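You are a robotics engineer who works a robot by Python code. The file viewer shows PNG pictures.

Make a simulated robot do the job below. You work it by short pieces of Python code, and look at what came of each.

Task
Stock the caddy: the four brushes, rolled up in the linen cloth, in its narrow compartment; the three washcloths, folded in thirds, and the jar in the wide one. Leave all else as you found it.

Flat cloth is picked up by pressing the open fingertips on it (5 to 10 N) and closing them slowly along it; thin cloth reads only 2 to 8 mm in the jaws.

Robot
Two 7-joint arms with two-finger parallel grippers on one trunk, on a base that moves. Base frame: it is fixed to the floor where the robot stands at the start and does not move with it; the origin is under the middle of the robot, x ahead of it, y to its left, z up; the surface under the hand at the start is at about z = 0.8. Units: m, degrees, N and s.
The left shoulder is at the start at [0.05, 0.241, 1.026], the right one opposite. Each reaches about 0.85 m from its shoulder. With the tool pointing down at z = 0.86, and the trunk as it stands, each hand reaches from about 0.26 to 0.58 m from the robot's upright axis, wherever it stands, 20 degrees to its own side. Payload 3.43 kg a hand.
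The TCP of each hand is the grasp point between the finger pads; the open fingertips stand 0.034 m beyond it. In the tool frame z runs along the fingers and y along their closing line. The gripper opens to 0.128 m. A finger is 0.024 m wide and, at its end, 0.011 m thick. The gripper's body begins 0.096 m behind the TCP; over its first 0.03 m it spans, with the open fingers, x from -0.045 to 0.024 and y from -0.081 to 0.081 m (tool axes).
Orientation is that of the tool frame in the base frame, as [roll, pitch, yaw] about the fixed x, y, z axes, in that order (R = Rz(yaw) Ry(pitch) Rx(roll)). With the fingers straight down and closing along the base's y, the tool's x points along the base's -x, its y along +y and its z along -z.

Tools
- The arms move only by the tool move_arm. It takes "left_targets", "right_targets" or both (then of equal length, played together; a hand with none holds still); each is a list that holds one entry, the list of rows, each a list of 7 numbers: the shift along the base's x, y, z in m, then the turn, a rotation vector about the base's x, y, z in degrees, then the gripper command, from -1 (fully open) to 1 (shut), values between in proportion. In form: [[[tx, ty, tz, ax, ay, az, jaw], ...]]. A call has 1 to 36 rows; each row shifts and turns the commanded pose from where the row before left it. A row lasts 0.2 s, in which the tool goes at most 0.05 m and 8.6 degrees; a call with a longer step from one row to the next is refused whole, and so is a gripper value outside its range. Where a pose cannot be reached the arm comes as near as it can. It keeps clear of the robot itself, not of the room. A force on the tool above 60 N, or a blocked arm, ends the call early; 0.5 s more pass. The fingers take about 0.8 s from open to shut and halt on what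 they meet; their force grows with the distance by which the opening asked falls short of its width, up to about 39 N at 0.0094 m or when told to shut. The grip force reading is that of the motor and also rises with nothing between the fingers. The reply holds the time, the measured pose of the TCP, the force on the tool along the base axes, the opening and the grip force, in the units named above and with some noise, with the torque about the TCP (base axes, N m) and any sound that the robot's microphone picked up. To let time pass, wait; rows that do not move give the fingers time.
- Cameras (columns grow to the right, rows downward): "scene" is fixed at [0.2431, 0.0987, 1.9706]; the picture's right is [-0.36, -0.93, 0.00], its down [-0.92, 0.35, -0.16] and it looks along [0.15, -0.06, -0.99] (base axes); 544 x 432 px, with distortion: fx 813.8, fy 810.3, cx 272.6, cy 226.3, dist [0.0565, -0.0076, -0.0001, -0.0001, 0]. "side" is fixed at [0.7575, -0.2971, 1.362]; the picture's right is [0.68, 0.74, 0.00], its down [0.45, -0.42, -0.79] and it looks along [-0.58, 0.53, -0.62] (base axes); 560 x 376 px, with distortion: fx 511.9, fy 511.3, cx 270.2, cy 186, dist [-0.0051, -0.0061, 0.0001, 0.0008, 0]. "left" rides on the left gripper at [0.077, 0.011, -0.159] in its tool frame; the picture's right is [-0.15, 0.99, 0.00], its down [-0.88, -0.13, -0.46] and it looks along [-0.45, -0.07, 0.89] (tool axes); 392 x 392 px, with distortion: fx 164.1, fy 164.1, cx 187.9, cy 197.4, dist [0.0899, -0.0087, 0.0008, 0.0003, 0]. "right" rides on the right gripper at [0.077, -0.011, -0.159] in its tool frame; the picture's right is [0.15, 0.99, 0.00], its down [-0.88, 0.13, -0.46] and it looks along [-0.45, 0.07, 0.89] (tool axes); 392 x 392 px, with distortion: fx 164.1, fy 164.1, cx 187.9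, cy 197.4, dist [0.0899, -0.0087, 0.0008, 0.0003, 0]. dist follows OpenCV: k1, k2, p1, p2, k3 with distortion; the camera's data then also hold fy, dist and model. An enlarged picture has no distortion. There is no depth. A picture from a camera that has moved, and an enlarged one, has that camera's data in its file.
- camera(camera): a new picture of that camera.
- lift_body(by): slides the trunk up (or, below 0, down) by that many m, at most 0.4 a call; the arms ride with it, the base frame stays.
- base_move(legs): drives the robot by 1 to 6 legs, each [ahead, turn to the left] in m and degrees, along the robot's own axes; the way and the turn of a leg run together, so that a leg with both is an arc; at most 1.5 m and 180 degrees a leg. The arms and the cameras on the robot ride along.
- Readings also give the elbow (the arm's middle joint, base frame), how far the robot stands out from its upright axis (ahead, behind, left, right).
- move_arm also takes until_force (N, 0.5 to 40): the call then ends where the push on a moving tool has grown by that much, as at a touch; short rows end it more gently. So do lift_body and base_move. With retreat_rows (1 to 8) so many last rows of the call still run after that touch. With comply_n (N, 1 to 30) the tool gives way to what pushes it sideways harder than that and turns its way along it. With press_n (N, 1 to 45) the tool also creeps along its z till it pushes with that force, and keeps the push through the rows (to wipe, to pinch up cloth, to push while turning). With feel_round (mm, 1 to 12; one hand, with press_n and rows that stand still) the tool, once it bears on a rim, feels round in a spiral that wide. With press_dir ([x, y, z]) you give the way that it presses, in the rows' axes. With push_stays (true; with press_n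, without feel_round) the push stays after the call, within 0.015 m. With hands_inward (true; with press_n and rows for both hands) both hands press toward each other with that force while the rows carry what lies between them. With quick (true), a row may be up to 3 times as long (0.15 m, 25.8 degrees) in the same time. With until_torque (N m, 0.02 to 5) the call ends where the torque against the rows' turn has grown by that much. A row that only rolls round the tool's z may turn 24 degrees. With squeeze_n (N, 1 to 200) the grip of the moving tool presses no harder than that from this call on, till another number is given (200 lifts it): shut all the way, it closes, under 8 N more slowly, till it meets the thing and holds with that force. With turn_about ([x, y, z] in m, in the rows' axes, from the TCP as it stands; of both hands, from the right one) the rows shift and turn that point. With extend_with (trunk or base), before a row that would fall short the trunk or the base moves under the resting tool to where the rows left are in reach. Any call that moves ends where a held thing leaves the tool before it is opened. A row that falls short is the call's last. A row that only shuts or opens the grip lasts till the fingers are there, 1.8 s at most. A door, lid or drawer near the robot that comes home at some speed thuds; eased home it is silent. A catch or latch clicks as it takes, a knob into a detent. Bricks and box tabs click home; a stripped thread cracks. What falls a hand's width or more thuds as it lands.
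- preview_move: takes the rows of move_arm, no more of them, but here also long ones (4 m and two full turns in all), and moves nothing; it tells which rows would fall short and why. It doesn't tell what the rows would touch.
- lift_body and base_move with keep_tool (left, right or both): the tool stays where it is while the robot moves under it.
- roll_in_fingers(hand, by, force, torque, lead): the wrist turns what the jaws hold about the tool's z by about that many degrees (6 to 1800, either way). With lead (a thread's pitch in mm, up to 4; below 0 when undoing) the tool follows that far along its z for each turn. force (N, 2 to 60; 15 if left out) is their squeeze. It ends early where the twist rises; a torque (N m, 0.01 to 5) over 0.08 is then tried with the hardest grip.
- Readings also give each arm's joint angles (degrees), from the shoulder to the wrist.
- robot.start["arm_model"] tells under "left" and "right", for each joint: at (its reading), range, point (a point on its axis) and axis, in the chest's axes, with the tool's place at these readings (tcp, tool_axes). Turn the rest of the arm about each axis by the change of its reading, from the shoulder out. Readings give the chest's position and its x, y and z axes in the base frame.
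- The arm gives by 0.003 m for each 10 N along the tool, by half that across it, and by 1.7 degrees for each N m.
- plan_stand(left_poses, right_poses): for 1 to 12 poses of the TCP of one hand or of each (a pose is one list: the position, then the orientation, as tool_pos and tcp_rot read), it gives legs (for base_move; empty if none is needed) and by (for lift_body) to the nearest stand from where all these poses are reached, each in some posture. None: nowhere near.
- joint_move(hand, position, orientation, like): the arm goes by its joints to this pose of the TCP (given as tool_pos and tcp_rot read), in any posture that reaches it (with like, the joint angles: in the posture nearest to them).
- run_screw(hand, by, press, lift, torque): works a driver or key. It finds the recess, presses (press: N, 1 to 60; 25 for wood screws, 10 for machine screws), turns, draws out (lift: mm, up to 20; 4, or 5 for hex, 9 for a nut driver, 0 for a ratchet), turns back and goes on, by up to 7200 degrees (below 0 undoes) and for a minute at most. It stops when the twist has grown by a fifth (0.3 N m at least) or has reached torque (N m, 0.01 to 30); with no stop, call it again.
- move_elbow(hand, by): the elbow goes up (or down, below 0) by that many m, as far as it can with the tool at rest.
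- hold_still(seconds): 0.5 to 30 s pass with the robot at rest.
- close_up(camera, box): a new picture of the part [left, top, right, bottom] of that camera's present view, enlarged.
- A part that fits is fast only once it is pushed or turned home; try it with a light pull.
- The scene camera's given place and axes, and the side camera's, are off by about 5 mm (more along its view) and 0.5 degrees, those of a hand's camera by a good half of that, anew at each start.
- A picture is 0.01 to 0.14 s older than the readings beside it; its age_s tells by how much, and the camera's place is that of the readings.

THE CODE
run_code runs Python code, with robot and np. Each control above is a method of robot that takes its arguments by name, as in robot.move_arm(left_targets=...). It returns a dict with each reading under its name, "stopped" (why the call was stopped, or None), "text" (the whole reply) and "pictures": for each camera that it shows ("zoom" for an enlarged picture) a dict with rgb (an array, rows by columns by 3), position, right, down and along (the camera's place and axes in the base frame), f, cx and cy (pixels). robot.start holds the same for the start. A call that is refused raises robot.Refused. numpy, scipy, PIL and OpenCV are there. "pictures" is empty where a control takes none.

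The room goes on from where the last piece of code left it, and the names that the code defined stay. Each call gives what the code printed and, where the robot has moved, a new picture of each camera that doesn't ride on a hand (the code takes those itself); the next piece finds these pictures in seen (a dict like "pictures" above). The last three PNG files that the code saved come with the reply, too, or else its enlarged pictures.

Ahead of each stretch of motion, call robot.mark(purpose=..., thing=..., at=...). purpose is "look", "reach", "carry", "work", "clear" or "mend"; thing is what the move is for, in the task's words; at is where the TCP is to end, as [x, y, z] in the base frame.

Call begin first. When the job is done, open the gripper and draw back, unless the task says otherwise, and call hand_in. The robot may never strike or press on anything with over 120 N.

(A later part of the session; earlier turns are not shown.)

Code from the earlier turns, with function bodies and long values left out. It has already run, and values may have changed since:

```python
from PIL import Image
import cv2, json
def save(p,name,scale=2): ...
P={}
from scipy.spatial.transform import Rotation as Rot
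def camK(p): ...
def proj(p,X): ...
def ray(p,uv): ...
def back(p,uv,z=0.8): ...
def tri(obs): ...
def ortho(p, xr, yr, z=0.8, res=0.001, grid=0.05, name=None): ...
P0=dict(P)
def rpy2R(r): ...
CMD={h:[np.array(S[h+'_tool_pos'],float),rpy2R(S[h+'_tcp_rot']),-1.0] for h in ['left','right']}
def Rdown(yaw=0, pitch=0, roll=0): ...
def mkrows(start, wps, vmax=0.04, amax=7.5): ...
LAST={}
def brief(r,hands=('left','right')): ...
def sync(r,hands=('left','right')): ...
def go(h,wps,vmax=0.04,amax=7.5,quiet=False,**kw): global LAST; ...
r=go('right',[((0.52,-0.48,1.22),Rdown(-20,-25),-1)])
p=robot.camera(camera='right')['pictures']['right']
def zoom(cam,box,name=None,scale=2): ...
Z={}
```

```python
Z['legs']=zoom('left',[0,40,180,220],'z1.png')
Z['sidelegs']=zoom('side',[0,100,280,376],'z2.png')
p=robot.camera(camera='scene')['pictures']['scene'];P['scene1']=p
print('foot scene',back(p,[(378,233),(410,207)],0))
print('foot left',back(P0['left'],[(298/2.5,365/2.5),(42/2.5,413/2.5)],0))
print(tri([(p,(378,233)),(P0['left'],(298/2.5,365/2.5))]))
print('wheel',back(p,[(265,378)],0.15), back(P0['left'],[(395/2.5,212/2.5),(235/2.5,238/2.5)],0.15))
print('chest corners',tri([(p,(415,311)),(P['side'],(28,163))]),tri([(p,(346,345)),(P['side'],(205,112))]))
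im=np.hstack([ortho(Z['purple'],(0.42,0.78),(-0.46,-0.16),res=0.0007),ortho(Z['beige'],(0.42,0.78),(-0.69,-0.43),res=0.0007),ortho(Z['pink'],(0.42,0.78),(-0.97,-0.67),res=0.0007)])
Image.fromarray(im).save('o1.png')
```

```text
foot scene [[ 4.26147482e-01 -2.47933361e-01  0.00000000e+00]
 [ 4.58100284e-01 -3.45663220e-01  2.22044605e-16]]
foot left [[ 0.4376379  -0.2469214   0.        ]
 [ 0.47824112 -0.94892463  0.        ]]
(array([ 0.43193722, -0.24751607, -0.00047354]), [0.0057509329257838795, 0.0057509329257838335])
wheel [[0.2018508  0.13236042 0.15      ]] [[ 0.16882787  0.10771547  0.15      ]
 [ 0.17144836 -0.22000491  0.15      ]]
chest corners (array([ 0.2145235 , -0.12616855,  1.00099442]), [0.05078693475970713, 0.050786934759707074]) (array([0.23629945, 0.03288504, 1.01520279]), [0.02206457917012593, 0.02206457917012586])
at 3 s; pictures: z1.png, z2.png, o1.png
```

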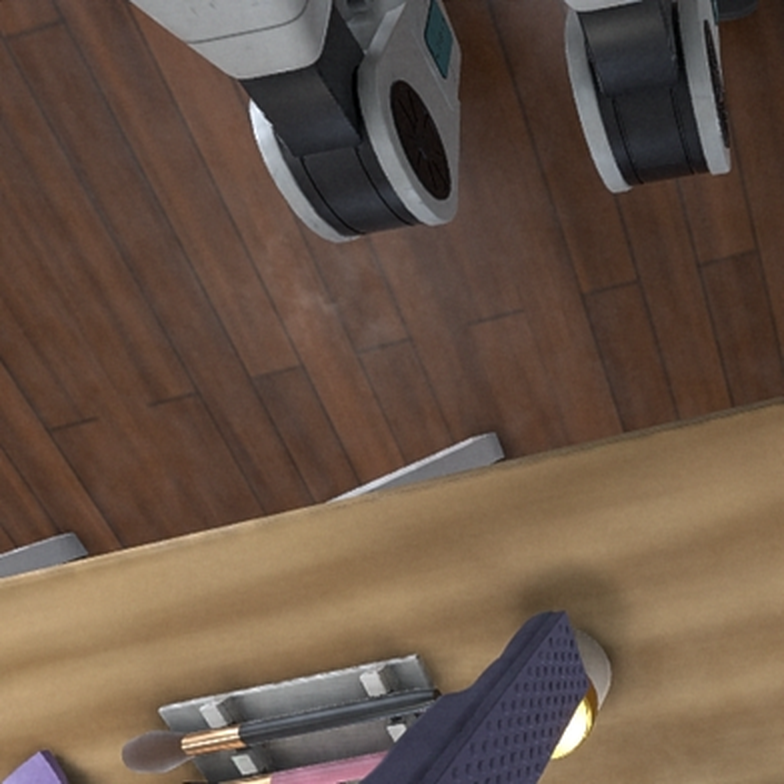

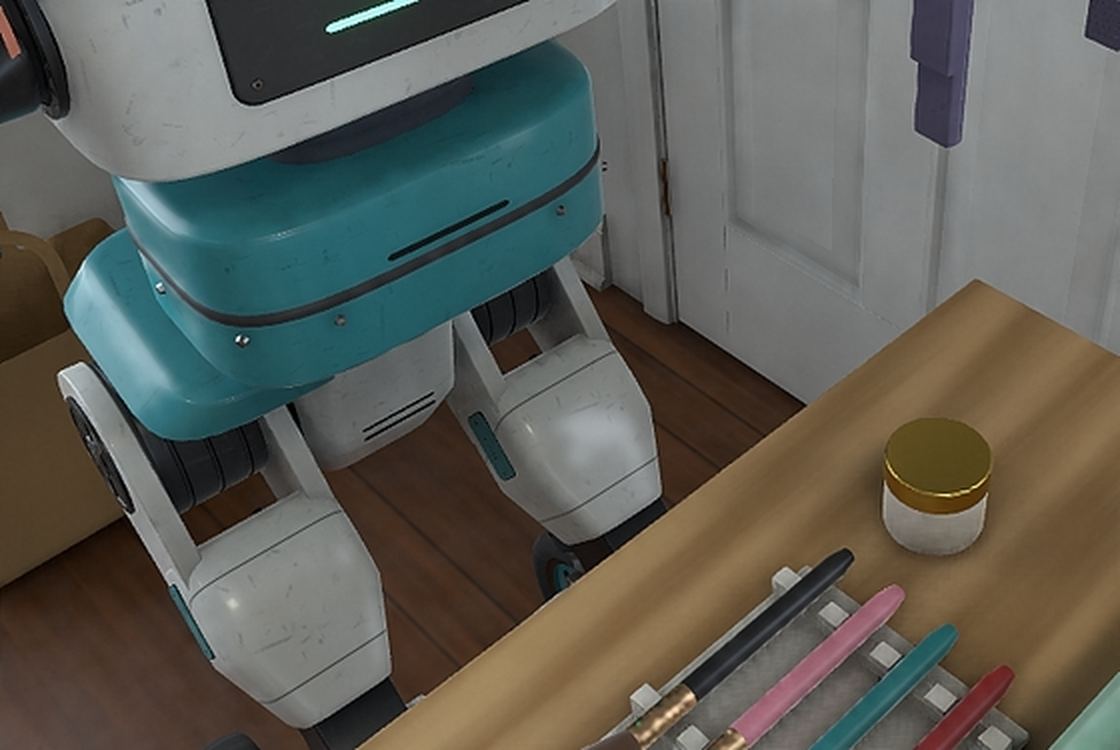

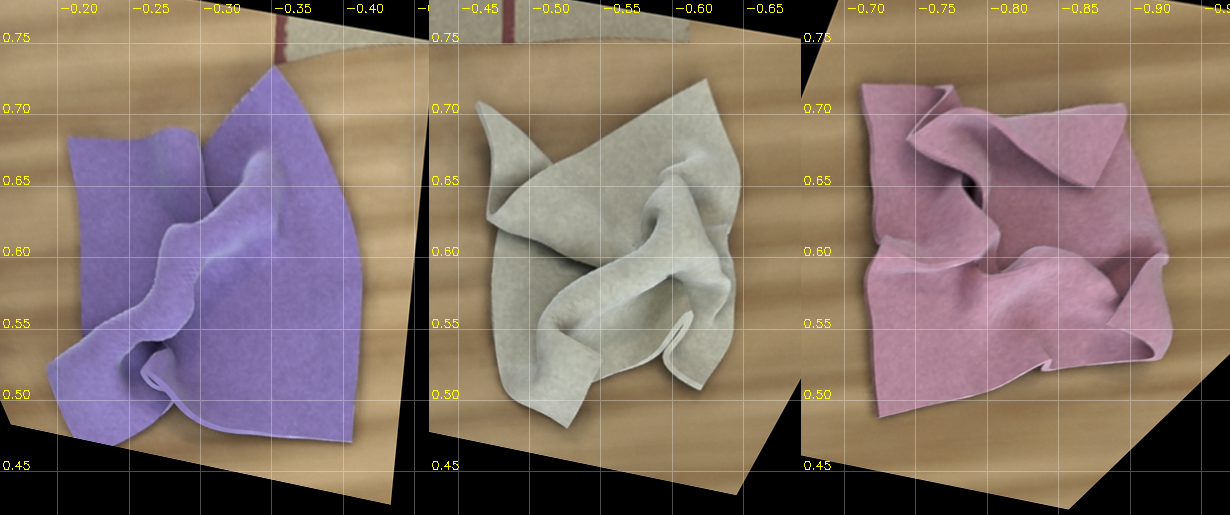

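```python
import time
AM=robot.start['arm_model']
def _rot(ax,a):
    x,y,z=ax;c=np.cos(a);s=np.sin(a);C=1-c
    return np.array([[c+x*x*C,x*y*C-z*s,x*z*C+y*s],[y*x*C+z*s,c+y*y*C,y*z*C-x*s],[z*x*C-y*s,z*y*C+x*s,c+z*z*C]])
_AM={h:dict(at=np.array(AM[h]['at']),pt=np.array(AM[h]['point']),ax=np.array(AM[h]['axis'])/np.linalg.norm(AM[h]['axis'],axis=1,keepdims=True),tcp=np.array(AM[h]['tcp']),R=np.array(AM[h]['tool_axes']).T,rg=np.array(AM[h]['range'])) for h in AM}
def fk(h,q):
    m=_AM[h];R=np.eye(3);t=np.zeros(3);pts=[];axs=[]
    for i in range(7):
        pts.append(R@m['pt'][i]+t);axs.append(R@m['ax'][i])
        Ri=_rot(m['ax'][i],np.radians(q[i]-m['at'][i]))
        t=R@(m['pt'][i]-Ri@m['pt'][i])+t;R=R@Ri
    return R@m['tcp']+t,R@m['R'],np.array(pts),np.array(axs)
def ik(h,p,Rm,q0,it=80,margin=3):
    m=_AM[h];q=np.array(q0,float);lo=m['rg'][:,0]+margin;hi=m['rg'][:,1]-margin
    for k in range(it):
        pp,RR,pts,axs=fk(h,q)
        e=np.r_[p-pp,0.25*Rot.from_matrix(Rm@RR.T).as_rotvec()]
        if np.linalg.norm(e)<3e-4: break
        J=np.vstack([np.cross(axs,pp-pts).T,0.25*axs.T])
        free=np.ones(7,bool)
        for _ in range(3):
            Jf=J*free
            dq=np.degrees(Jf.T@np.linalg.solve(Jf@Jf.T+3e-4*np.eye(6),e))
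            blk=((q<=lo+1e-6)&(dq<0))|((q>=hi-1e-6)&(dq>0))
            if not blk.any(): break
            free&=~blk
        s=np.abs(dq).max()
        if s>15:dq*=15/s
        q=np.clip(q+dq,lo,hi)
    return q,np.linalg.norm(e),pts
def toChest(p,R,base):
    x,y,hd,z=base;Rz=Rot.from_euler('z',hd,degrees=True)
    return Rz.inv().apply(np.array(p)-[x,y,z]),(Rz.inv()*R).as_matrix()
Q0={h:np.array(AM[h]['at']) for h in AM}
def reach(h,p,R,base,q7=None):
    pc,Rc=toChest(p,R,base);best=None
    for s in ([q7] if q7 is not None else [-120,0,120]):
        q0=Q0[h].copy();q0[6]=s
        q,e,pts=ik(h,pc,Rc,q0)
        if best is None or e<best[1]:best=(q,e,pts)
        if e<1e-3:break
    return best
print(fk('right',r['right_joint angles'] if 'right_joint angles' in r else LAST['right_joint angles'])[0]+[0,0,1.0266])
# walls
print('wall',back(P0['left'],[(658/2.5,240/2.5),(660/2.5,100/2.5),(640/2.5,420/2.5)],0))
print('cabinet',back(P['r1'],[(80/2.5,305/2.5),(250/2.5,450/2.5)],0))
print('table',back(P['r1'],[(0,57),(132,1),(0,81),(333/2.5,529/2.5),(970/2.5,455/2.5)],0.8))
# knees and belly
ps=P['scene1'];pl=P0['left'];pr=P0['right']
print('left knee outer',tri([(ps,(290,369)),(pl,(428/2.5,207/2.5)),(pr,(685/2.5,122/2.5))]))
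print('left knee inner',tri([(pl,(360/2.5,218/2.5)),(pr,(620/2.5,113/2.5))]))
print('right knee inner',tri([(pl,(262/2.5,234/2.5)),(pr,(510/2.5,92/2.5))]))
print('right knee outer',tri([(pl,(198/2.5,240/2.5)),(pr,(443/2.5,79/2.5))]))
for z in (1.0,1.05,1.1,1.15): print(z,back(ps,[(415,311),(346,345)],z))
for x in (0.1,0.13,0.16):
    c,D=ray(P['side'],[(110,155),(110,222),(105,150),(30,160),(205,120),(60,215),(195,170)]);print(x,np.round(c+D*((x-c[0])/D[:,0])[:,None],3).tolist())
```

```text
[ 0.5199026  -0.48057216  1.2199131 ]
wall [[0.29553103 0.6835407  0.        ]
 [0.05935523 0.66363664 0.        ]
 [0.72614679 0.66913107 0.        ]]
cabinet [[ 0.85221549 -1.96710231  0.        ]
 [ 1.5628422  -1.85304189  0.        ]]
table [[ 0.42256575 -0.96832227  0.8       ]
 [ 0.39694095 -0.59743651  0.8       ]
 [ 0.46353721 -1.02675871  0.8       ]
 [ 1.13560102 -0.98076704  0.8       ]
 [ 1.05589988  0.18430733  0.8       ]]
left knee outer (array([0.21089264, 0.14031946, 0.43698895]), [0.06248535503302023, 0.05141778976694485, 0.013568731203229089])
left knee inner (array([0.19852544, 0.07958617, 0.3667019 ]), [0.0010076260886724027, 0.0010076260886723964])
right knee inner (array([ 0.19737131, -0.08239971,  0.3581229 ]), [0.0006169220780563605, 0.0006169220780564455])
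right knee outer (array([ 0.19747504, -0.18017127,  0.36329123]), [0.002114361593848589, 0.002114361593848622])
1.0 [[ 0.23064177 -0.07736808  1.        ]
 [ 0.22269062  0.01384845  1.        ]]
1.05 [[ 0.23128355 -0.06829801  1.05      ]
 [ 0.223742    0.01821954  1.05      ]]
1.1 [[ 0.23192533 -0.05922795  1.1       ]
 [ 0.22479338  0.02259063  1.1       ]]
1.15 [[ 0.23256711 -0.05015788  1.15      ]
 [ 0.22584475  0.02696171  1.15      ]]
0.1 [[0.1, -0.033, 0.906], [0.1, -0.06, 0.781], [0.1, -0.039, 0.918], [0.1, -0.148, 0.951], [0.1, 0.151, 0.895], [0.1, -0.133, 0.84], [0.1, 0.119, 0.801]]
0.13 [[0.13, -0.045, 0.927], [0.13, -0.071, 0.807], [0.13, -0.051, 0.938], [0.13, -0.155, 0.97], [0.13, 0.131, 0.916], [0.13, -0.141, 0.864], [0.13, 0.1, 0.827]]
0.16 [[0.16, -0.057, 0.948], [0.16, -0.082, 0.834], [0.16, -0.063, 0.959], [0.16, -0.162, 0.989], [0.16, 0.11, 0.938], [0.16, -0.148, 0.888], [0.16, 0.081, 0.852]]
at 3 s; pictures: none, as the robot has not moved
```

```python
Z['c1']=zoom('scene',[20,0,200,170],'z1.png',1.5)
Z['c2']=zoom('scene',[230,0,380,120],'z2.png',1.5)
zc=Z['caddy']
print('far right rim',[back(zc,[(437/2,742/2)],z).round(3) for z in (0.86,0.87,0.88)],'bottom',back(zc,[(385/2,668/2)],0.8))
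print('divider',back(zc,[(513/2,591/2),(780/2,551/2)],0.868),'near right rim',back(zc,[(735/2,140/2)],0.868),'bottom',back(zc,[(625/2,75/2)],0.8))
print('floor bag',back(P['side'],[(0,298),(33,262)],0))
def pose(p,R): return [*map(float,p),*map(float,R.as_euler('xyz',degrees=True))]
for yl,yr in [(0,0),(90,-90),(180,180)]:
    L=[pose((0.655,0.19,0.85),Rdown(yl)),pose((0.68,-0.195,0.835),Rdown(yl)),pose((0.48,-0.195,0.835),Rdown(yl))]
    Rr=[pose((0.67,-0.045,0.85),Rdown(yr)),pose((0.68,-0.435,0.835),Rdown(yr)),pose((0.48,-0.435,0.835),Rdown(yr))]
    print(robot.plan_stand(left_poses=L,right_poses=Rr)['text'])
    print(robot.plan_stand(left_poses=L[:1],right_poses=Rr[:1])['text'])
    print(robot.plan_stand(left_poses=L[1:],right_poses=Rr[1:])['text'])
```

```text
far right rim [array([[ 0.932, -0.071,  0.86 ]]), array([[ 0.92 , -0.079,  0.87 ]]), array([[ 0.908, -0.087,  0.88 ]])] bottom [[ 0.92544043 -0.07838934  0.8       ]]
divider [[ 0.81114341 -0.08266903  0.868     ]
 [ 0.80558167  0.02692193  0.868     ]] near right rim [[ 0.60605295 -0.09487847  0.868     ]] bottom [[ 0.60453791 -0.09774212  0.8       ]]
floor bag [[-0.6903845  -0.20673445  0.        ]
 [-0.77797216 -0.05602737  0.        ]]
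legs: None
by: None
legs: [[0.0, 26.6], [0.1677, 0.0], [0.0, -26.6]]
by: 0.0
legs: [[0.0, -66.8], [0.5712, 0.0], [0.0, 81.8]]
by: 0.1
legs: None
by: None
legs: [[0.0, 26.6], [0.1677, 0.0], [0.0, -26.6]]
by: 0.0
legs: [[0.0, -66.8], [0.5712, 0.0], [0.0, 81.8]]
by: 0.1
legs: None
by: None
legs: [[0.0, 26.6], [0.1677, 0.0], [0.0, -26.6]]
by: 0.0
legs: [[0.0, -66.8], [0.5712, 0.0], [0.0, 81.8]]
by: 0.1
at 3 s; pictures: scene, side, z1.png, z2.png
```

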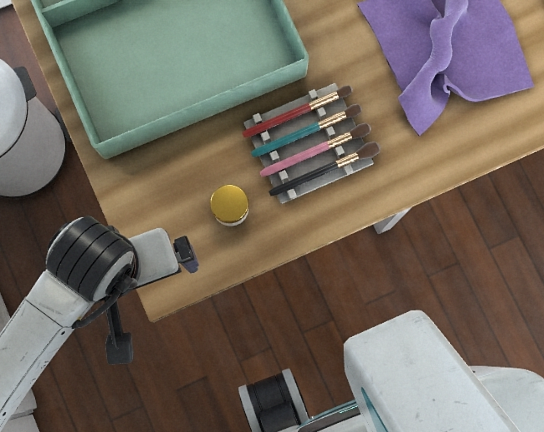

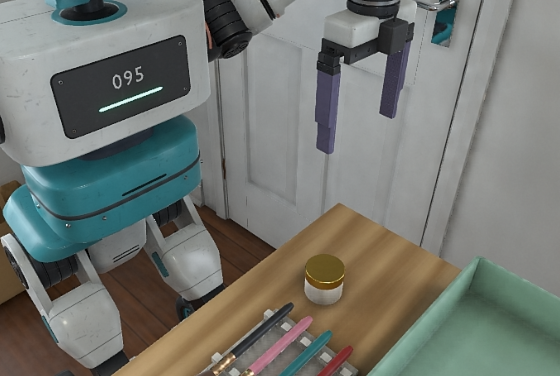

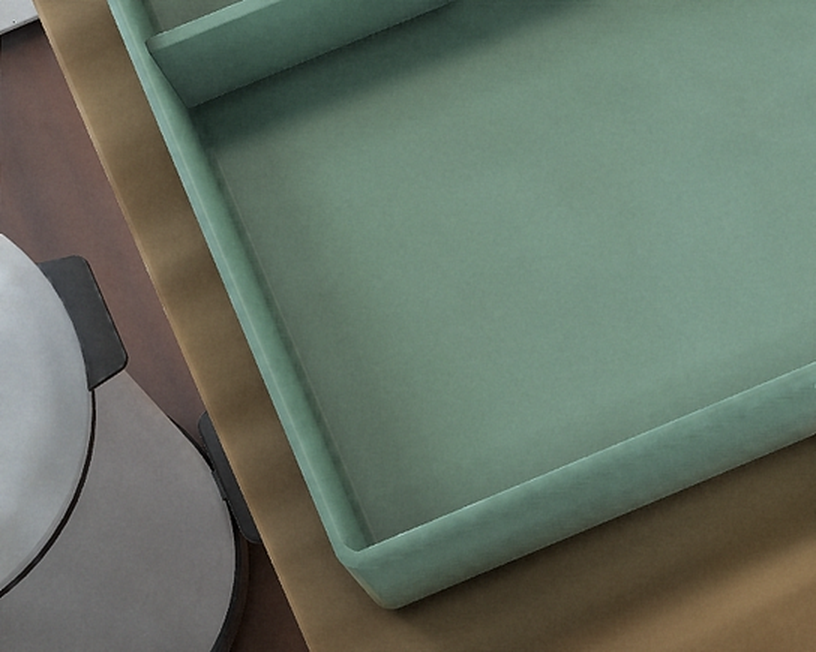

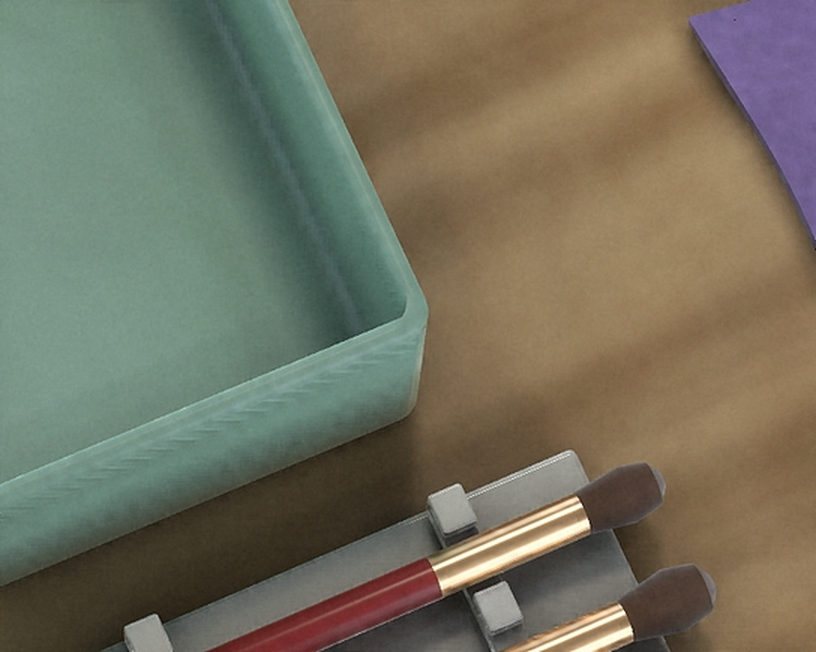

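```python
t0=time.time()
r=robot.plan_stand(right_poses=[pose((0.45,-0.2,0.835),Rdown(0))]);print(r.keys(),r['text'],time.time()-t0)
def okhere(h,p,R):
    r=robot.plan_stand(**{h+'_poses':[pose(p,R)]})
    return r['legs'] is not None and len(r['legs'])==0 and abs(r['by'])<1e-6
t0=time.time()
ys=np.arange(0.2,-0.81,-0.1)
print('     ',' '.join('%4.1f'%y for y in ys))
for x in [0.65,0.6,0.55,0.5,0.45,0.4,0.35,0.3,0.25]:
    print('%.2f '%x,' '.join('   #' if okhere('right',(x,y,0.80),Rdown(-45)) else '   .' for y in ys))
    if time.time()-t0>100:break
print(time.time()-t0)
```

```text
dict_keys(['stopped', 'text', 'legs', 'by', 'pictures']) legs: []
by: 0.0 0.10801982879638672
       0.2  0.1  0.0 -0.1 -0.2 -0.3 -0.4 -0.5 -0.6 -0.7 -0.8
0.65     .    .    .    .    .    .    .    .    .    .    .
0.60     .    .    .    .    .    .    .    .    .    .    .
0.55     .    .    .    .    .    .    .    .    .    .    .
0.50     .    .    .    #    #    #    #    .    .    .    .
0.45     .    .    #    #    #    #    #    #    .    .    .
0.40     .    #    #    #    #    #    #    #    .    .    .
0.35     .    #    #    #    #    #    #    #    #    .    .
0.30     .    #    #    #    #    #    #    #    #    .    .
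0.25     .    #    #    #    .    .    #    #    #    .    .
9.394002199172974
at 3 s; pictures: scene, side
```

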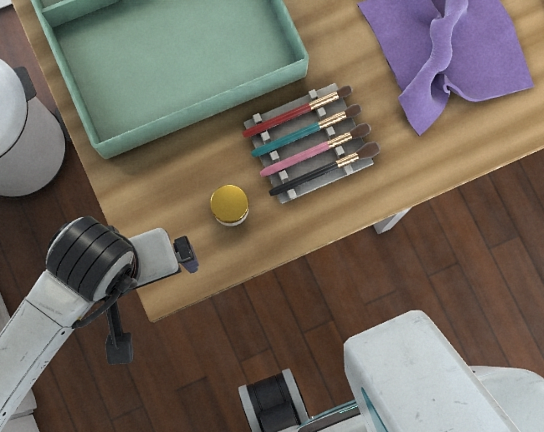

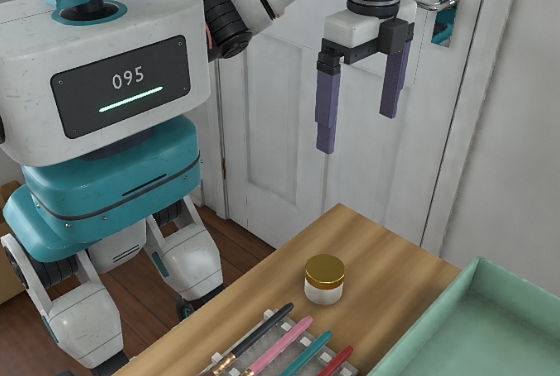

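```python
import re
def prev(h,wps,start=None):
    rows,_=mkrows(start or CMD[h],wps,0.15,25)
    return robot.preview_move(**{h+'_targets':[rows]})['text']
ys=np.arange(-0.2,0.81,0.1)
t0=time.time()
print('     ',' '.join('%4.1f'%y for y in ys))
for x in [0.65,0.6,0.55,0.5,0.45,0.4,0.35,0.3]:
    print('%.2f '%x,' '.join('   #' if 'every row' in prev('left',[((0.4,0.22,0.85),Rdown(90),-1),((x,y,0.82),Rdown(90),-1)]) else '   .' for y in ys))
print(time.time()-t0)
print(prev('left',[((0.4,0.22,0.85),Rdown(90),-1),((0.66,0.24,0.82),Rdown(90),-1)]))
print(prev('left',[((0.4,0.22,0.85),Rdown(90),-1),((0.5,-0.15,0.82),Rdown(90),-1)]))
```

```text
-0.2 -0.1  0.0  0.1  0.2  0.3  0.4  0.5  0.6  0.7  0.8
0.65     .    .    .    .    #    #    .    .    .    .    .
0.60     .    .    #    #    #    #    #    #    .    .    .
0.55     .    .    #    #    #    #    #    #    .    .    .
0.50     .    #    #    #    #    #    #    #    #    .    .
0.45     .    #    #    #    #    #    #    #    #    #    .
0.40     .    #    #    #    #    #    #    #    #    #    .
0.35     .    #    #    #    #    #    #    #    #    #    .
0.30     .    #    #    #    #    #    #    #    #    #    #
10.234089374542236
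every row is in reach
left hand would fall short: row 7 (row 7: the arm would meet the robot's body; short by 0.032 m and 0.0 degrees; no clear posture reaches the last pose from here; it does with the base 0.1 m ahead and 0.0 to the left; it does with the tool turned by [-11.0, -11.0, 0.0] degrees about the base axes; with extend_with the robot looks for a place from which the rows are in reach)
at 3 s; pictures: scene, side
```

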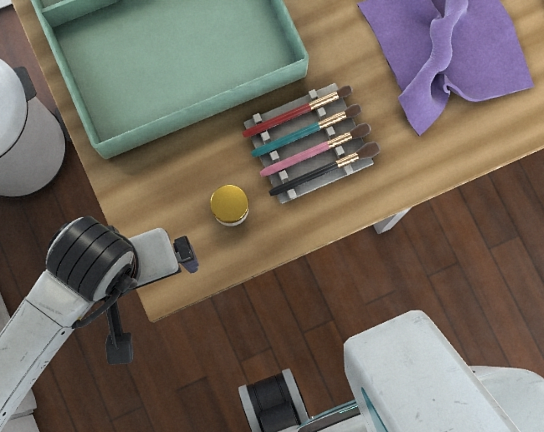

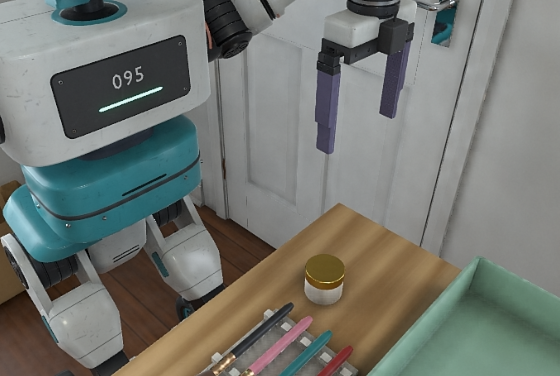

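```python
robot.mark(purpose='reach',thing='the purple washcloth',at=[0.50,-0.39,0.836])
r=robot.lift_body(by=0.1); brief(r)
r=robot.base_move(legs=[[0,-56],[0.105,0],[0.128,56]]); print(r['text'])
sync(r);LAST=r
for c in ['left','right']:
    P[c+'2']=robot.camera(camera=c)['pictures'][c]; save(P[c+'2'],c+'.png',2.5)
```

```text
t=4.5 stopped=None
 left pos [0.3792, 0.2243, 1.0988] rot [179.8, -0.1, -179.9] F [1.8, -1.7, 0.0] open 0.1281 grip 0.1 q [137, 49, -109, 108, -56, 98, -123]
 right pos [0.5197, -0.4804, 1.319] rot [180.0, 25.1, 160.1] F [-1.2, 0.4, -0.6] open 0.1281 grip 0.0 q [147, 37, -119, 37, -76, 105, -167]
clock: 14.9
left_tool_pos: [0.5527, 0.042, 1.1002]
left_tcp_rot: [179.9, 0.0, 174.3]
left_wrist_force: [0.8, -0.8, -0.4]
left_ft_torque: [0.0, 0.1, 0.21]
left_opening: 0.1281
left_finger_force: 0.1
left_joint angles: [137.4, 48.7, -108.6, 108.0, -55.8, 98.3, -123.3]
left_elbow: [0.401, 0.296, 1.282]
right_tool_pos: [0.622, -0.6734, 1.3198]
right_tcp_rot: [-180.0, 25.2, 154.3]
right_wrist_force: [0.2, 0.4, 0.2]
right_ft_torque: [0.08, 0.11, -0.23]
right_opening: 0.1281
right_finger_force: 0.1
right_joint angles: [146.7, 36.6, -118.9, 37.1, -76.6, 105.2, -167.3]
right_elbow: [0.311, -0.573, 1.337]
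trunk travel left (down, up): [-0.297, 0.104]
robot x, y, heading: [0.1506, -0.144, -5.8]
stands out: [0.57, 0.28, 0.53, 0.56]
chest position: [0.1532, -0.1433, 1.1254]
chest axes: [[0.9949, -0.1004, 0.0], [0.1004, 0.9949, 0.0], [0.0, 0.0, 1.0]]
stops so far: 1
stopped in leg 3: the robot was blocked (the scanner: something stands in the base's way); the commanded pose is now the measured one
at 15 s; pictures: scene, side, left.png, right.png
```

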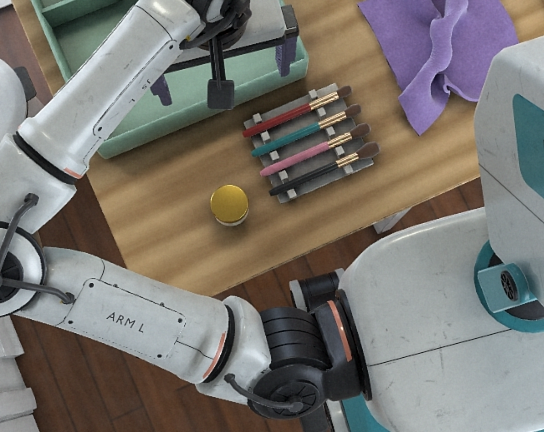

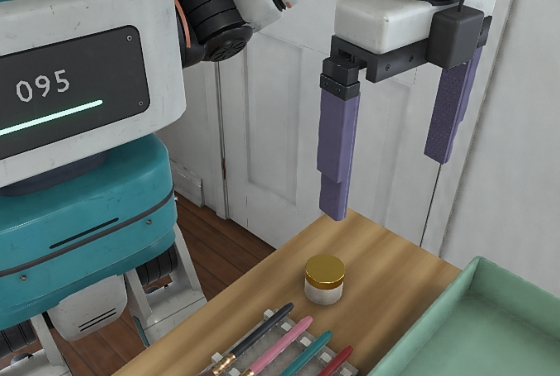

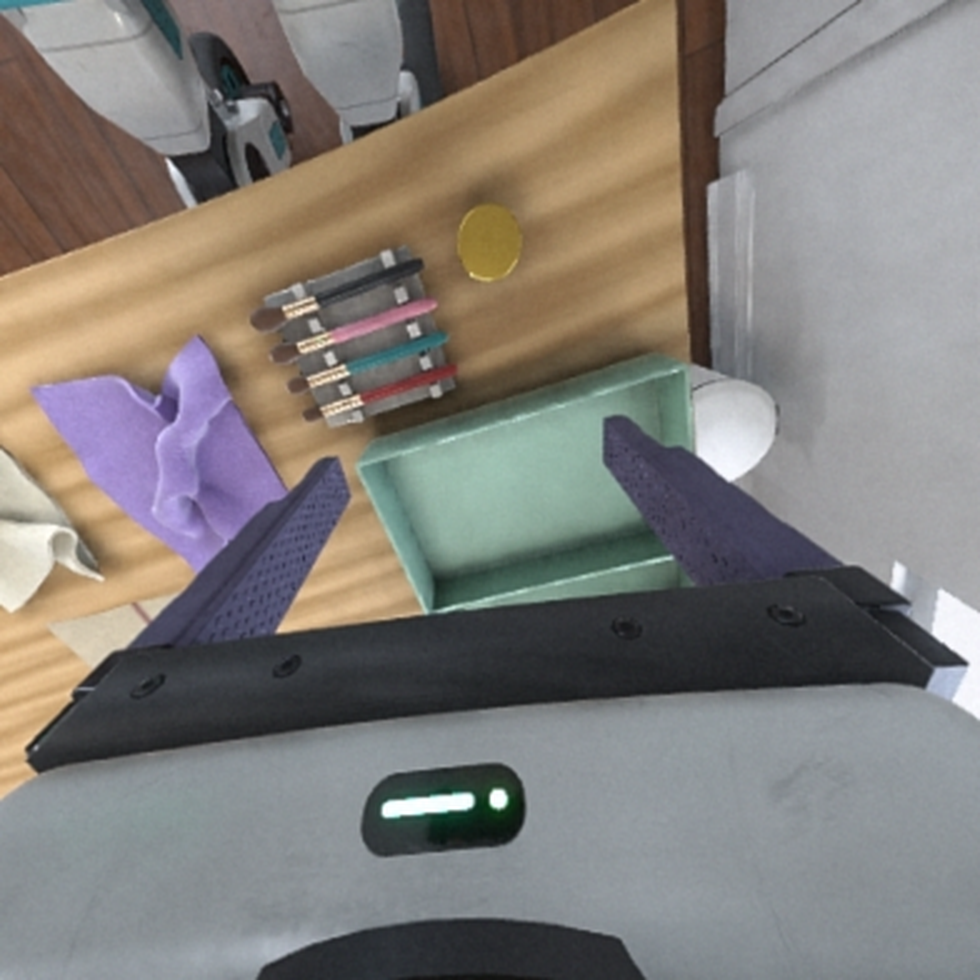

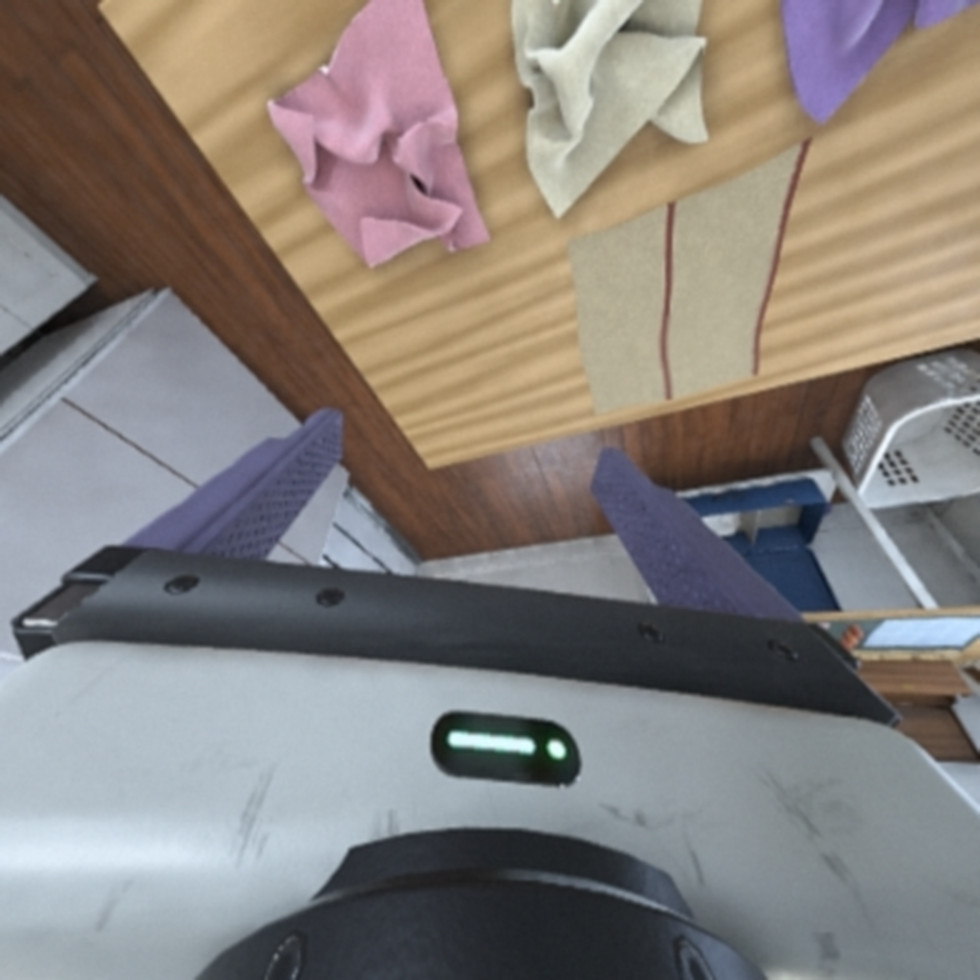

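```python
Z['purple_l']=zoom('left',[8,125,118,235],'z1.png')
Z['purple_s']=zoom('scene',[345,0,495,150],'z2.png')
Z['pink2']=zoom('right',[95,0,205,110]);Z['beige2']=zoom('right',[195,0,295,100]);Z['linen2']=zoom('right',[220,50,335,165])
Z['brush_l']=zoom('left',[95,85,190,180]);Z['caddy_l']=zoom('left',[135,120,285,270]);Z['jar_l']=zoom('left',[165,65,230,130])
im=np.hstack([ortho(Z['purple_l'],(0.42,0.76),(-0.46,-0.14),res=0.0006),ortho(Z['purple_s'],(0.42,0.76),(-0.46,-0.14),res=0.0006)])
Image.fromarray(im).save('o1.png')
```

```text
at 15 s; pictures: z1.png, z2.png, o1.png
```

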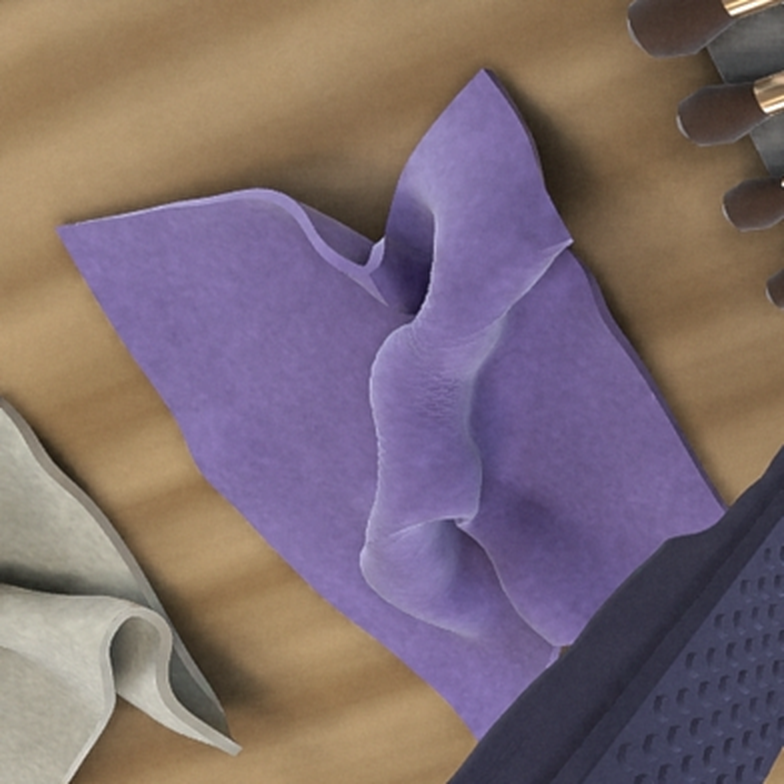

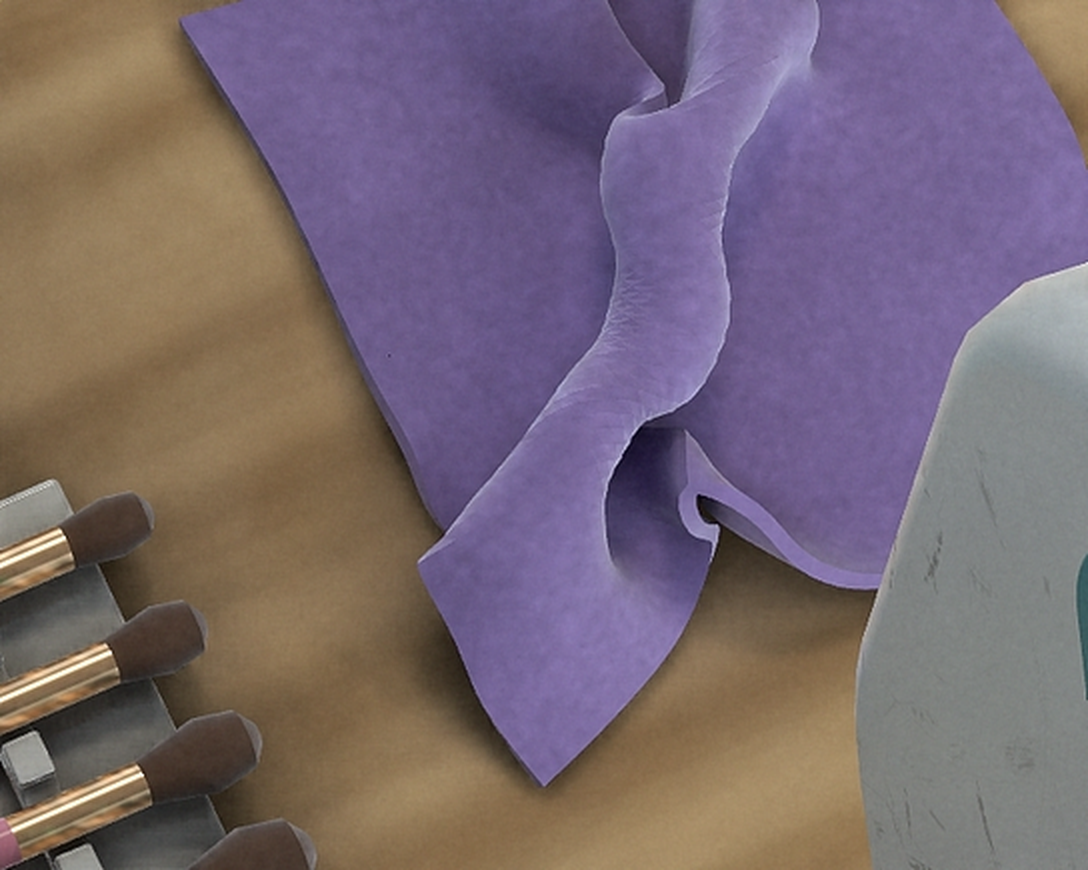

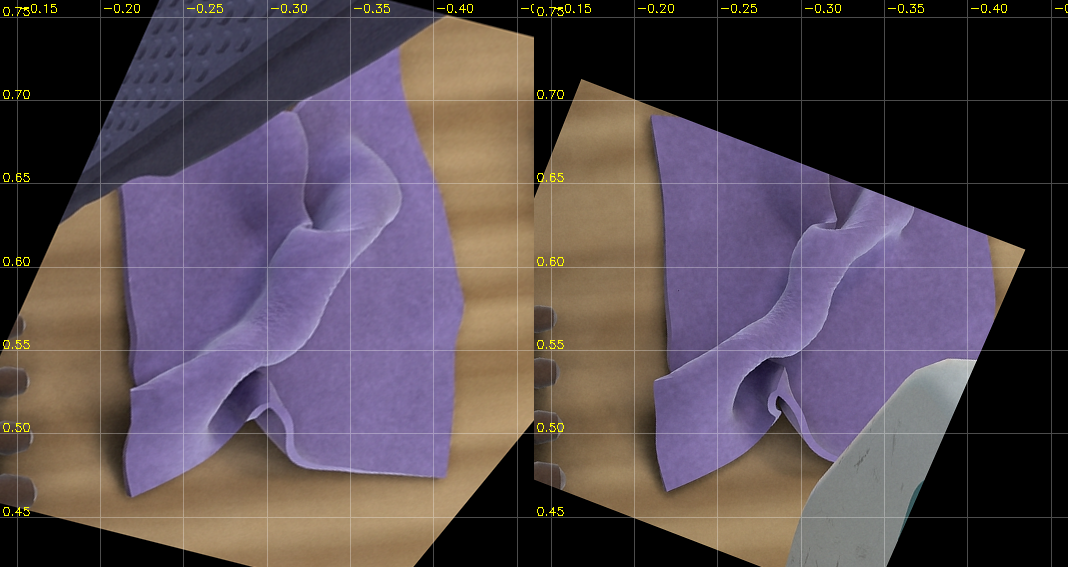

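```python
def mkrows2(wl,wr,vmax=0.04,amax=7.5,sl=None,sr=None):
    sl=list(sl or CMD['left']);sr=list(sr or CMD['right']);RL=[];RR=[]
    for a,b in zip(wl,wr):
        n=max(len(mkrows(sl,[a],vmax,amax)[0]),len(mkrows(sr,[b],vmax,amax)[0]))
        ra,sl=mkrows(sl,[(*a[:3],n)],vmax,amax);rb,sr=mkrows(sr,[(*b[:3],n)],vmax,amax)
        RL+=ra;RR+=rb
    return RL,RR,sl,sr
def prev2(wl,wr,v=0.1,a=20):
    RL,RR,_,_=mkrows2(wl,wr,v,a)
    return robot.preview_move(left_targets=[RL],right_targets=[RR])['text']
def go2(wl,wr,vmax=0.04,amax=7.5,quiet=False,**kw):
    global LAST
    RL,RR,sl,sr=mkrows2(wl,wr,vmax,amax)
    assert len(RL)<=36,len(RL)
    r=robot.move_arm(left_targets=[RL],right_targets=[RR],**kw)
    CMD['left']=sl;CMD['right']=sr
    if r['stopped'] or kw.get('press_n') or kw.get('comply_n') or 'short' in r['text']: sync(r)
    LAST=r
    if not quiet: brief(r)
    extra=[l for l in r['text'].split('\n') if not re.match(r'(clock|left_|right_|trunk travel|robot x|stands out|chest |(left|right) joints allow)',l)]
    if extra: print(extra)
    return r
for sep in (0.26,0.24,0.22,0.20):
    print(sep,prev2([((0.49,-0.17,0.93),Rdown(90),0),((0.49,-0.228,0.836),Rdown(90),0)],[((0.5,-0.46,0.95),Rdown(-90),0),((0.49,-0.228-sep,0.836),Rdown(-90),0)]))
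for sep in (0.2,0.18,0.16):
    print('mixed',sep,prev2([((0.49,-0.17,0.93),Rdown(90),0),((0.49,-0.228,0.836),Rdown(90),0),((0.49,-0.228,0.836),Rdown(90),0)],[((0.52,-0.56,1.05),Rdown(-150),0),((0.5,-0.46,0.95),Rdown(-270),0),((0.49,-0.228-sep,0.836),Rdown(-270),0)]))
```

```text
0.26 every row is in reach
0.24 every row is in reach
0.22 every row is in reach
0.2 every row is in reach
mixed 0.2 every row is in reach
mixed 0.18 every row is in reach
mixed 0.16 every row is in reach
at 15 s; pictures: scene, side
```

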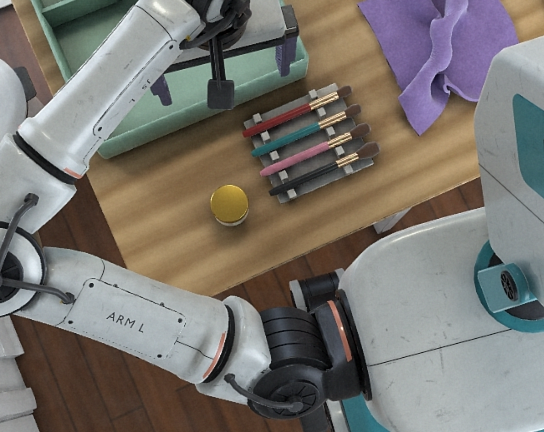

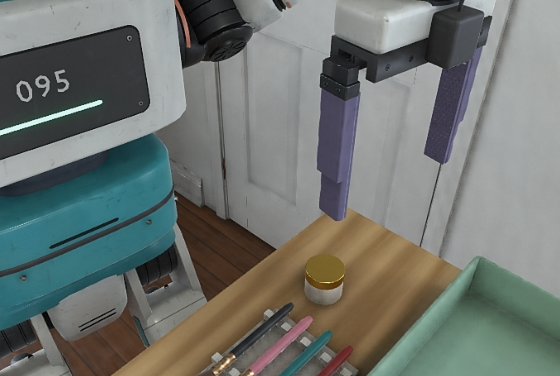

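```python
for sep in (0.18,0.15,0.10):
    print(sep,prev2([((0.49,-0.17,0.93),Rdown(90),0),((0.49,-0.228,0.836),Rdown(90),0)],[((0.5,-0.46,0.95),Rdown(-90),0),((0.49,-0.228-sep,0.836),Rdown(-90),0)]))
ps=P0['scene']
for z in (1.16,1.18): print(z,(back(ps,[(107,363),(133,363),(106,338),(131,335)],z)-[0.3788,0.2244,1.0]).round(3))
print(proj(ps,[P0['left']['position']]))
```

```text
0.18 every row is in reach
0.15 every row is in reach
0.1 left hand would fall short: row 7 (row 7: the arm would meet the other arm; short by 0.015 m and 0.0 degrees; another posture of the arm reaches the last pose; with extend_with the robot looks for a place from which the rows are in reach)
right hand would fall short: row 7 (row 7: the arm would meet the other arm; short by 0.023 m and 0.0 degrees; another posture of the arm reaches the last pose; with extend_with the robot looks for a place from which the rows are in reach)
1.16 [[-0.085  0.028  0.16 ]
 [-0.094  0.005  0.16 ]
 [-0.061  0.021  0.16 ]
 [-0.068 -0.003  0.16 ]]
1.18 [[-0.086  0.025  0.18 ]
 [-0.095  0.001  0.18 ]
 [-0.063  0.018  0.18 ]
 [-0.069 -0.006  0.18 ]]
[[120.89446479 349.17409714]]
at 15 s; pictures: scene, side
```

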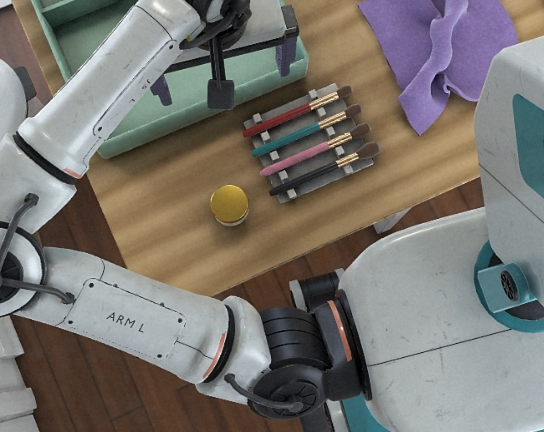

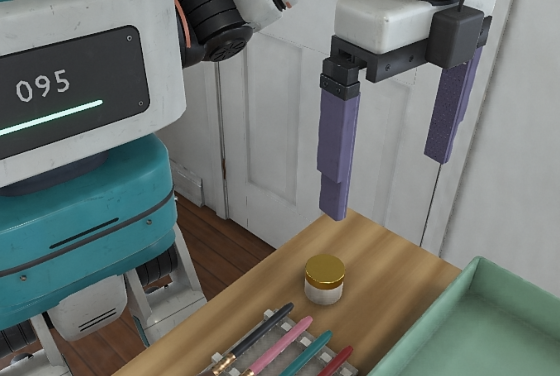

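```python
def J(w): return float(np.clip(1-w/0.064,-1,1))
def snap(c,box=None,name=None,scale=2):
    if box is None: p=robot.camera(camera=c)['pictures'][c]
    else: p=zoom(c,box)
    if name: save(p,name,scale)
    return p
def around(c,X,half,name=None,scale=2,ref=None):
    p=ref or robot.camera(camera=c)['pictures'][c]
    u,v=proj(p,X)[0];H,W=p['rgb'].shape[:2]
    hw=half*W/H
    l=int(np.clip(u-hw,0,W-2*hw));t=int(np.clip(v-half,0,H-2*half))
    return zoom(c,[l,t,l+2*hw,t+2*half],name,scale)
robot.mark(purpose='reach',thing='the purple washcloth, its near corners',at=[0.501,-0.391,0.838])
wl=[((0.49,-0.175,0.93),Rdown(75),J(0.036))]
wr=[((0.501,-0.391,0.875),Rdown(-92),J(0.036))]
print(prev2(wl,wr))
r=go2(wl,wr)
pr=snap('right',name='right.png',scale=2.5)
zr=around('right',(0.5,-0.39,0.8),55,'z1.png')
zl=around('left',(0.5,-0.24,0.8),55)
im=np.hstack([ortho(zl,(0.43,0.58),(-0.32,-0.17),z=0.803,res=0.0003,grid=0.02),ortho(zr,(0.43,0.58),(-0.45,-0.30),z=0.803,res=0.0003,grid=0.02)])
Image.fromarray(im).save('o1.png')
```

```text
every row is in reach
t=18.2 stopped=None
 left pos [0.4894, -0.1747, 0.9286] rot [180.0, -0.2, -105.0] F [-0.2, -1.6, -0.8] open 0.0356 grip 0.1 q [131, 6, -122, 112, -54, 56, -16]
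 right pos [0.5012, -0.3902, 0.8748] rot [180.0, 0.0, 88.0] F [-0.4, 1.4, -1.1] open 0.0360 grip 0.0 q [119, 48, -126, 124, -82, 68, -26]
['stops so far: 1']
at 18 s; pictures: scene, side, right.png, z1.png, o1.png
```

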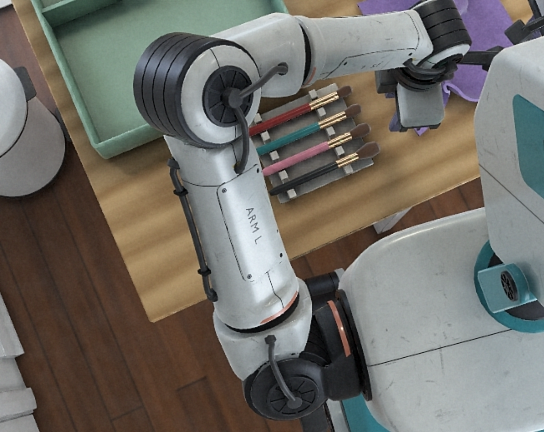

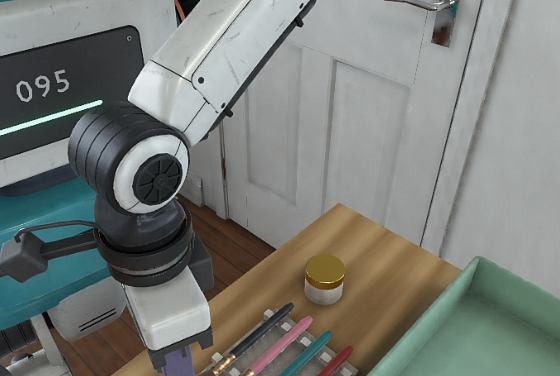

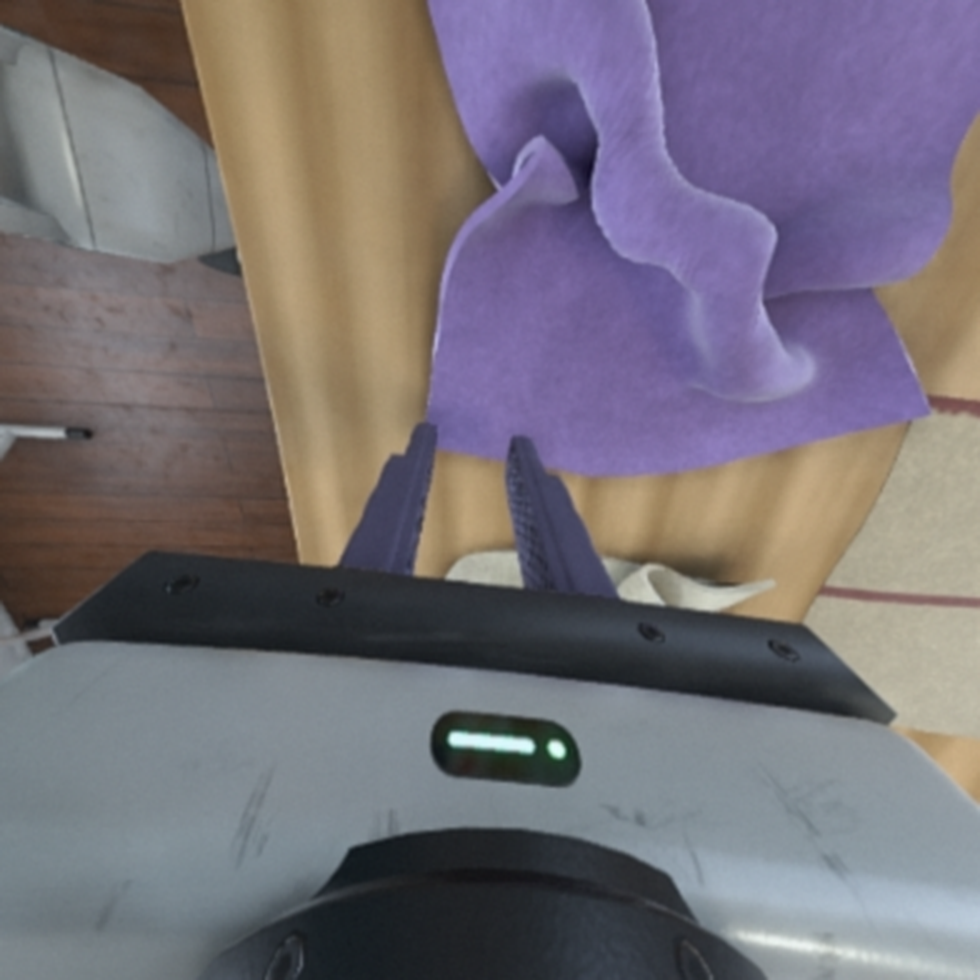

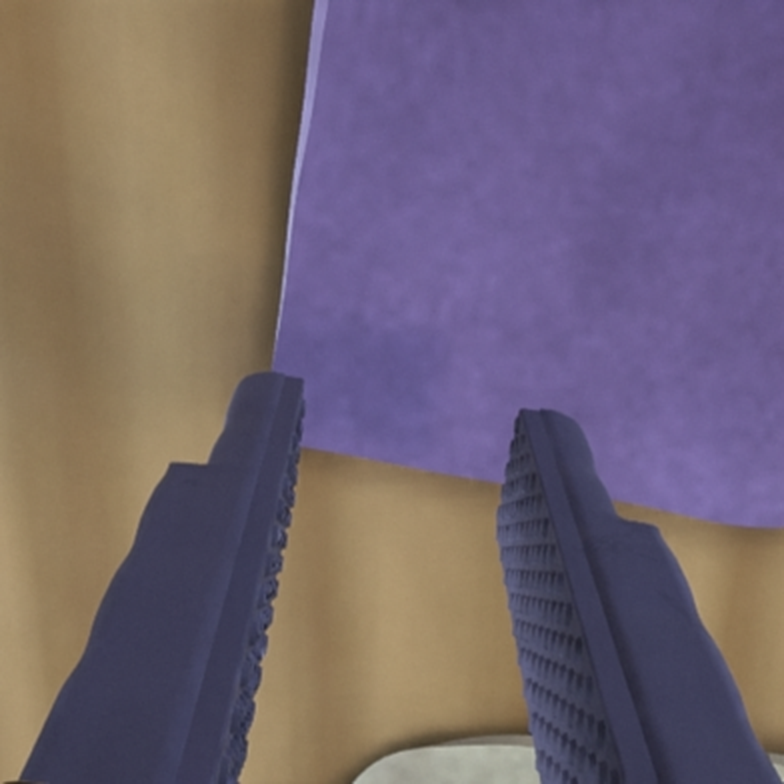

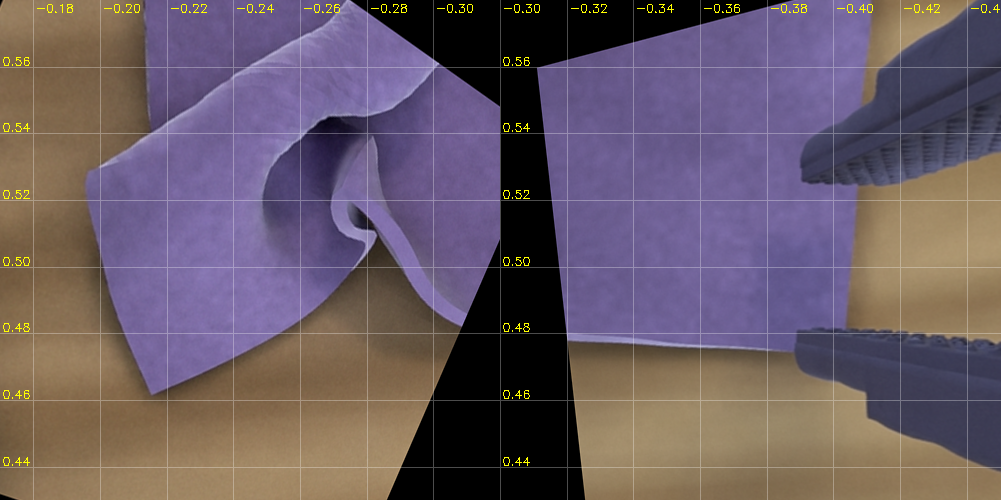

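```python
def tipsview(h,name):
    r=LAST;p0=np.array(r[h+'_tool_pos']);R=rpy2R(r[h+'_tcp_rot']);w=r[h+'_opening']/2
    z=around(h,p0+R.apply([0,0,0.034]),33)
    im=cv2.resize(np.asarray(z['rgb']).astype(np.uint8),None,fx=2,fy=2,interpolation=cv2.INTER_CUBIC)
    for s in (-1,1):
        pts=[[0.012,s*w,0.034],[0.012,s*(w+0.011),0.034],[-0.012,s*(w+0.011),0.034],[-0.012,s*w,0.034]]
        uv=(proj(z,p0+R.apply(pts))+0.5)*2-0.5
        cv2.polylines(im,[np.round(uv).astype(np.int32)],True,(255,255,0),1)
        print(h,uv[0].round(1),'px/mm',round(2*z['f']/205,2))
    return im
Image.fromarray(np.hstack([tipsview('left','a'),tipsview('right','b')])).save('o1.png')
```

```text
left [214.6 309.4] px/mm 9.55
left [555.4 261. ] px/mm 9.55
right [239.7 266.1] px/mm 9.55
right [585.1 314.8] px/mm 9.55
at 18 s; pictures: o1.png
```

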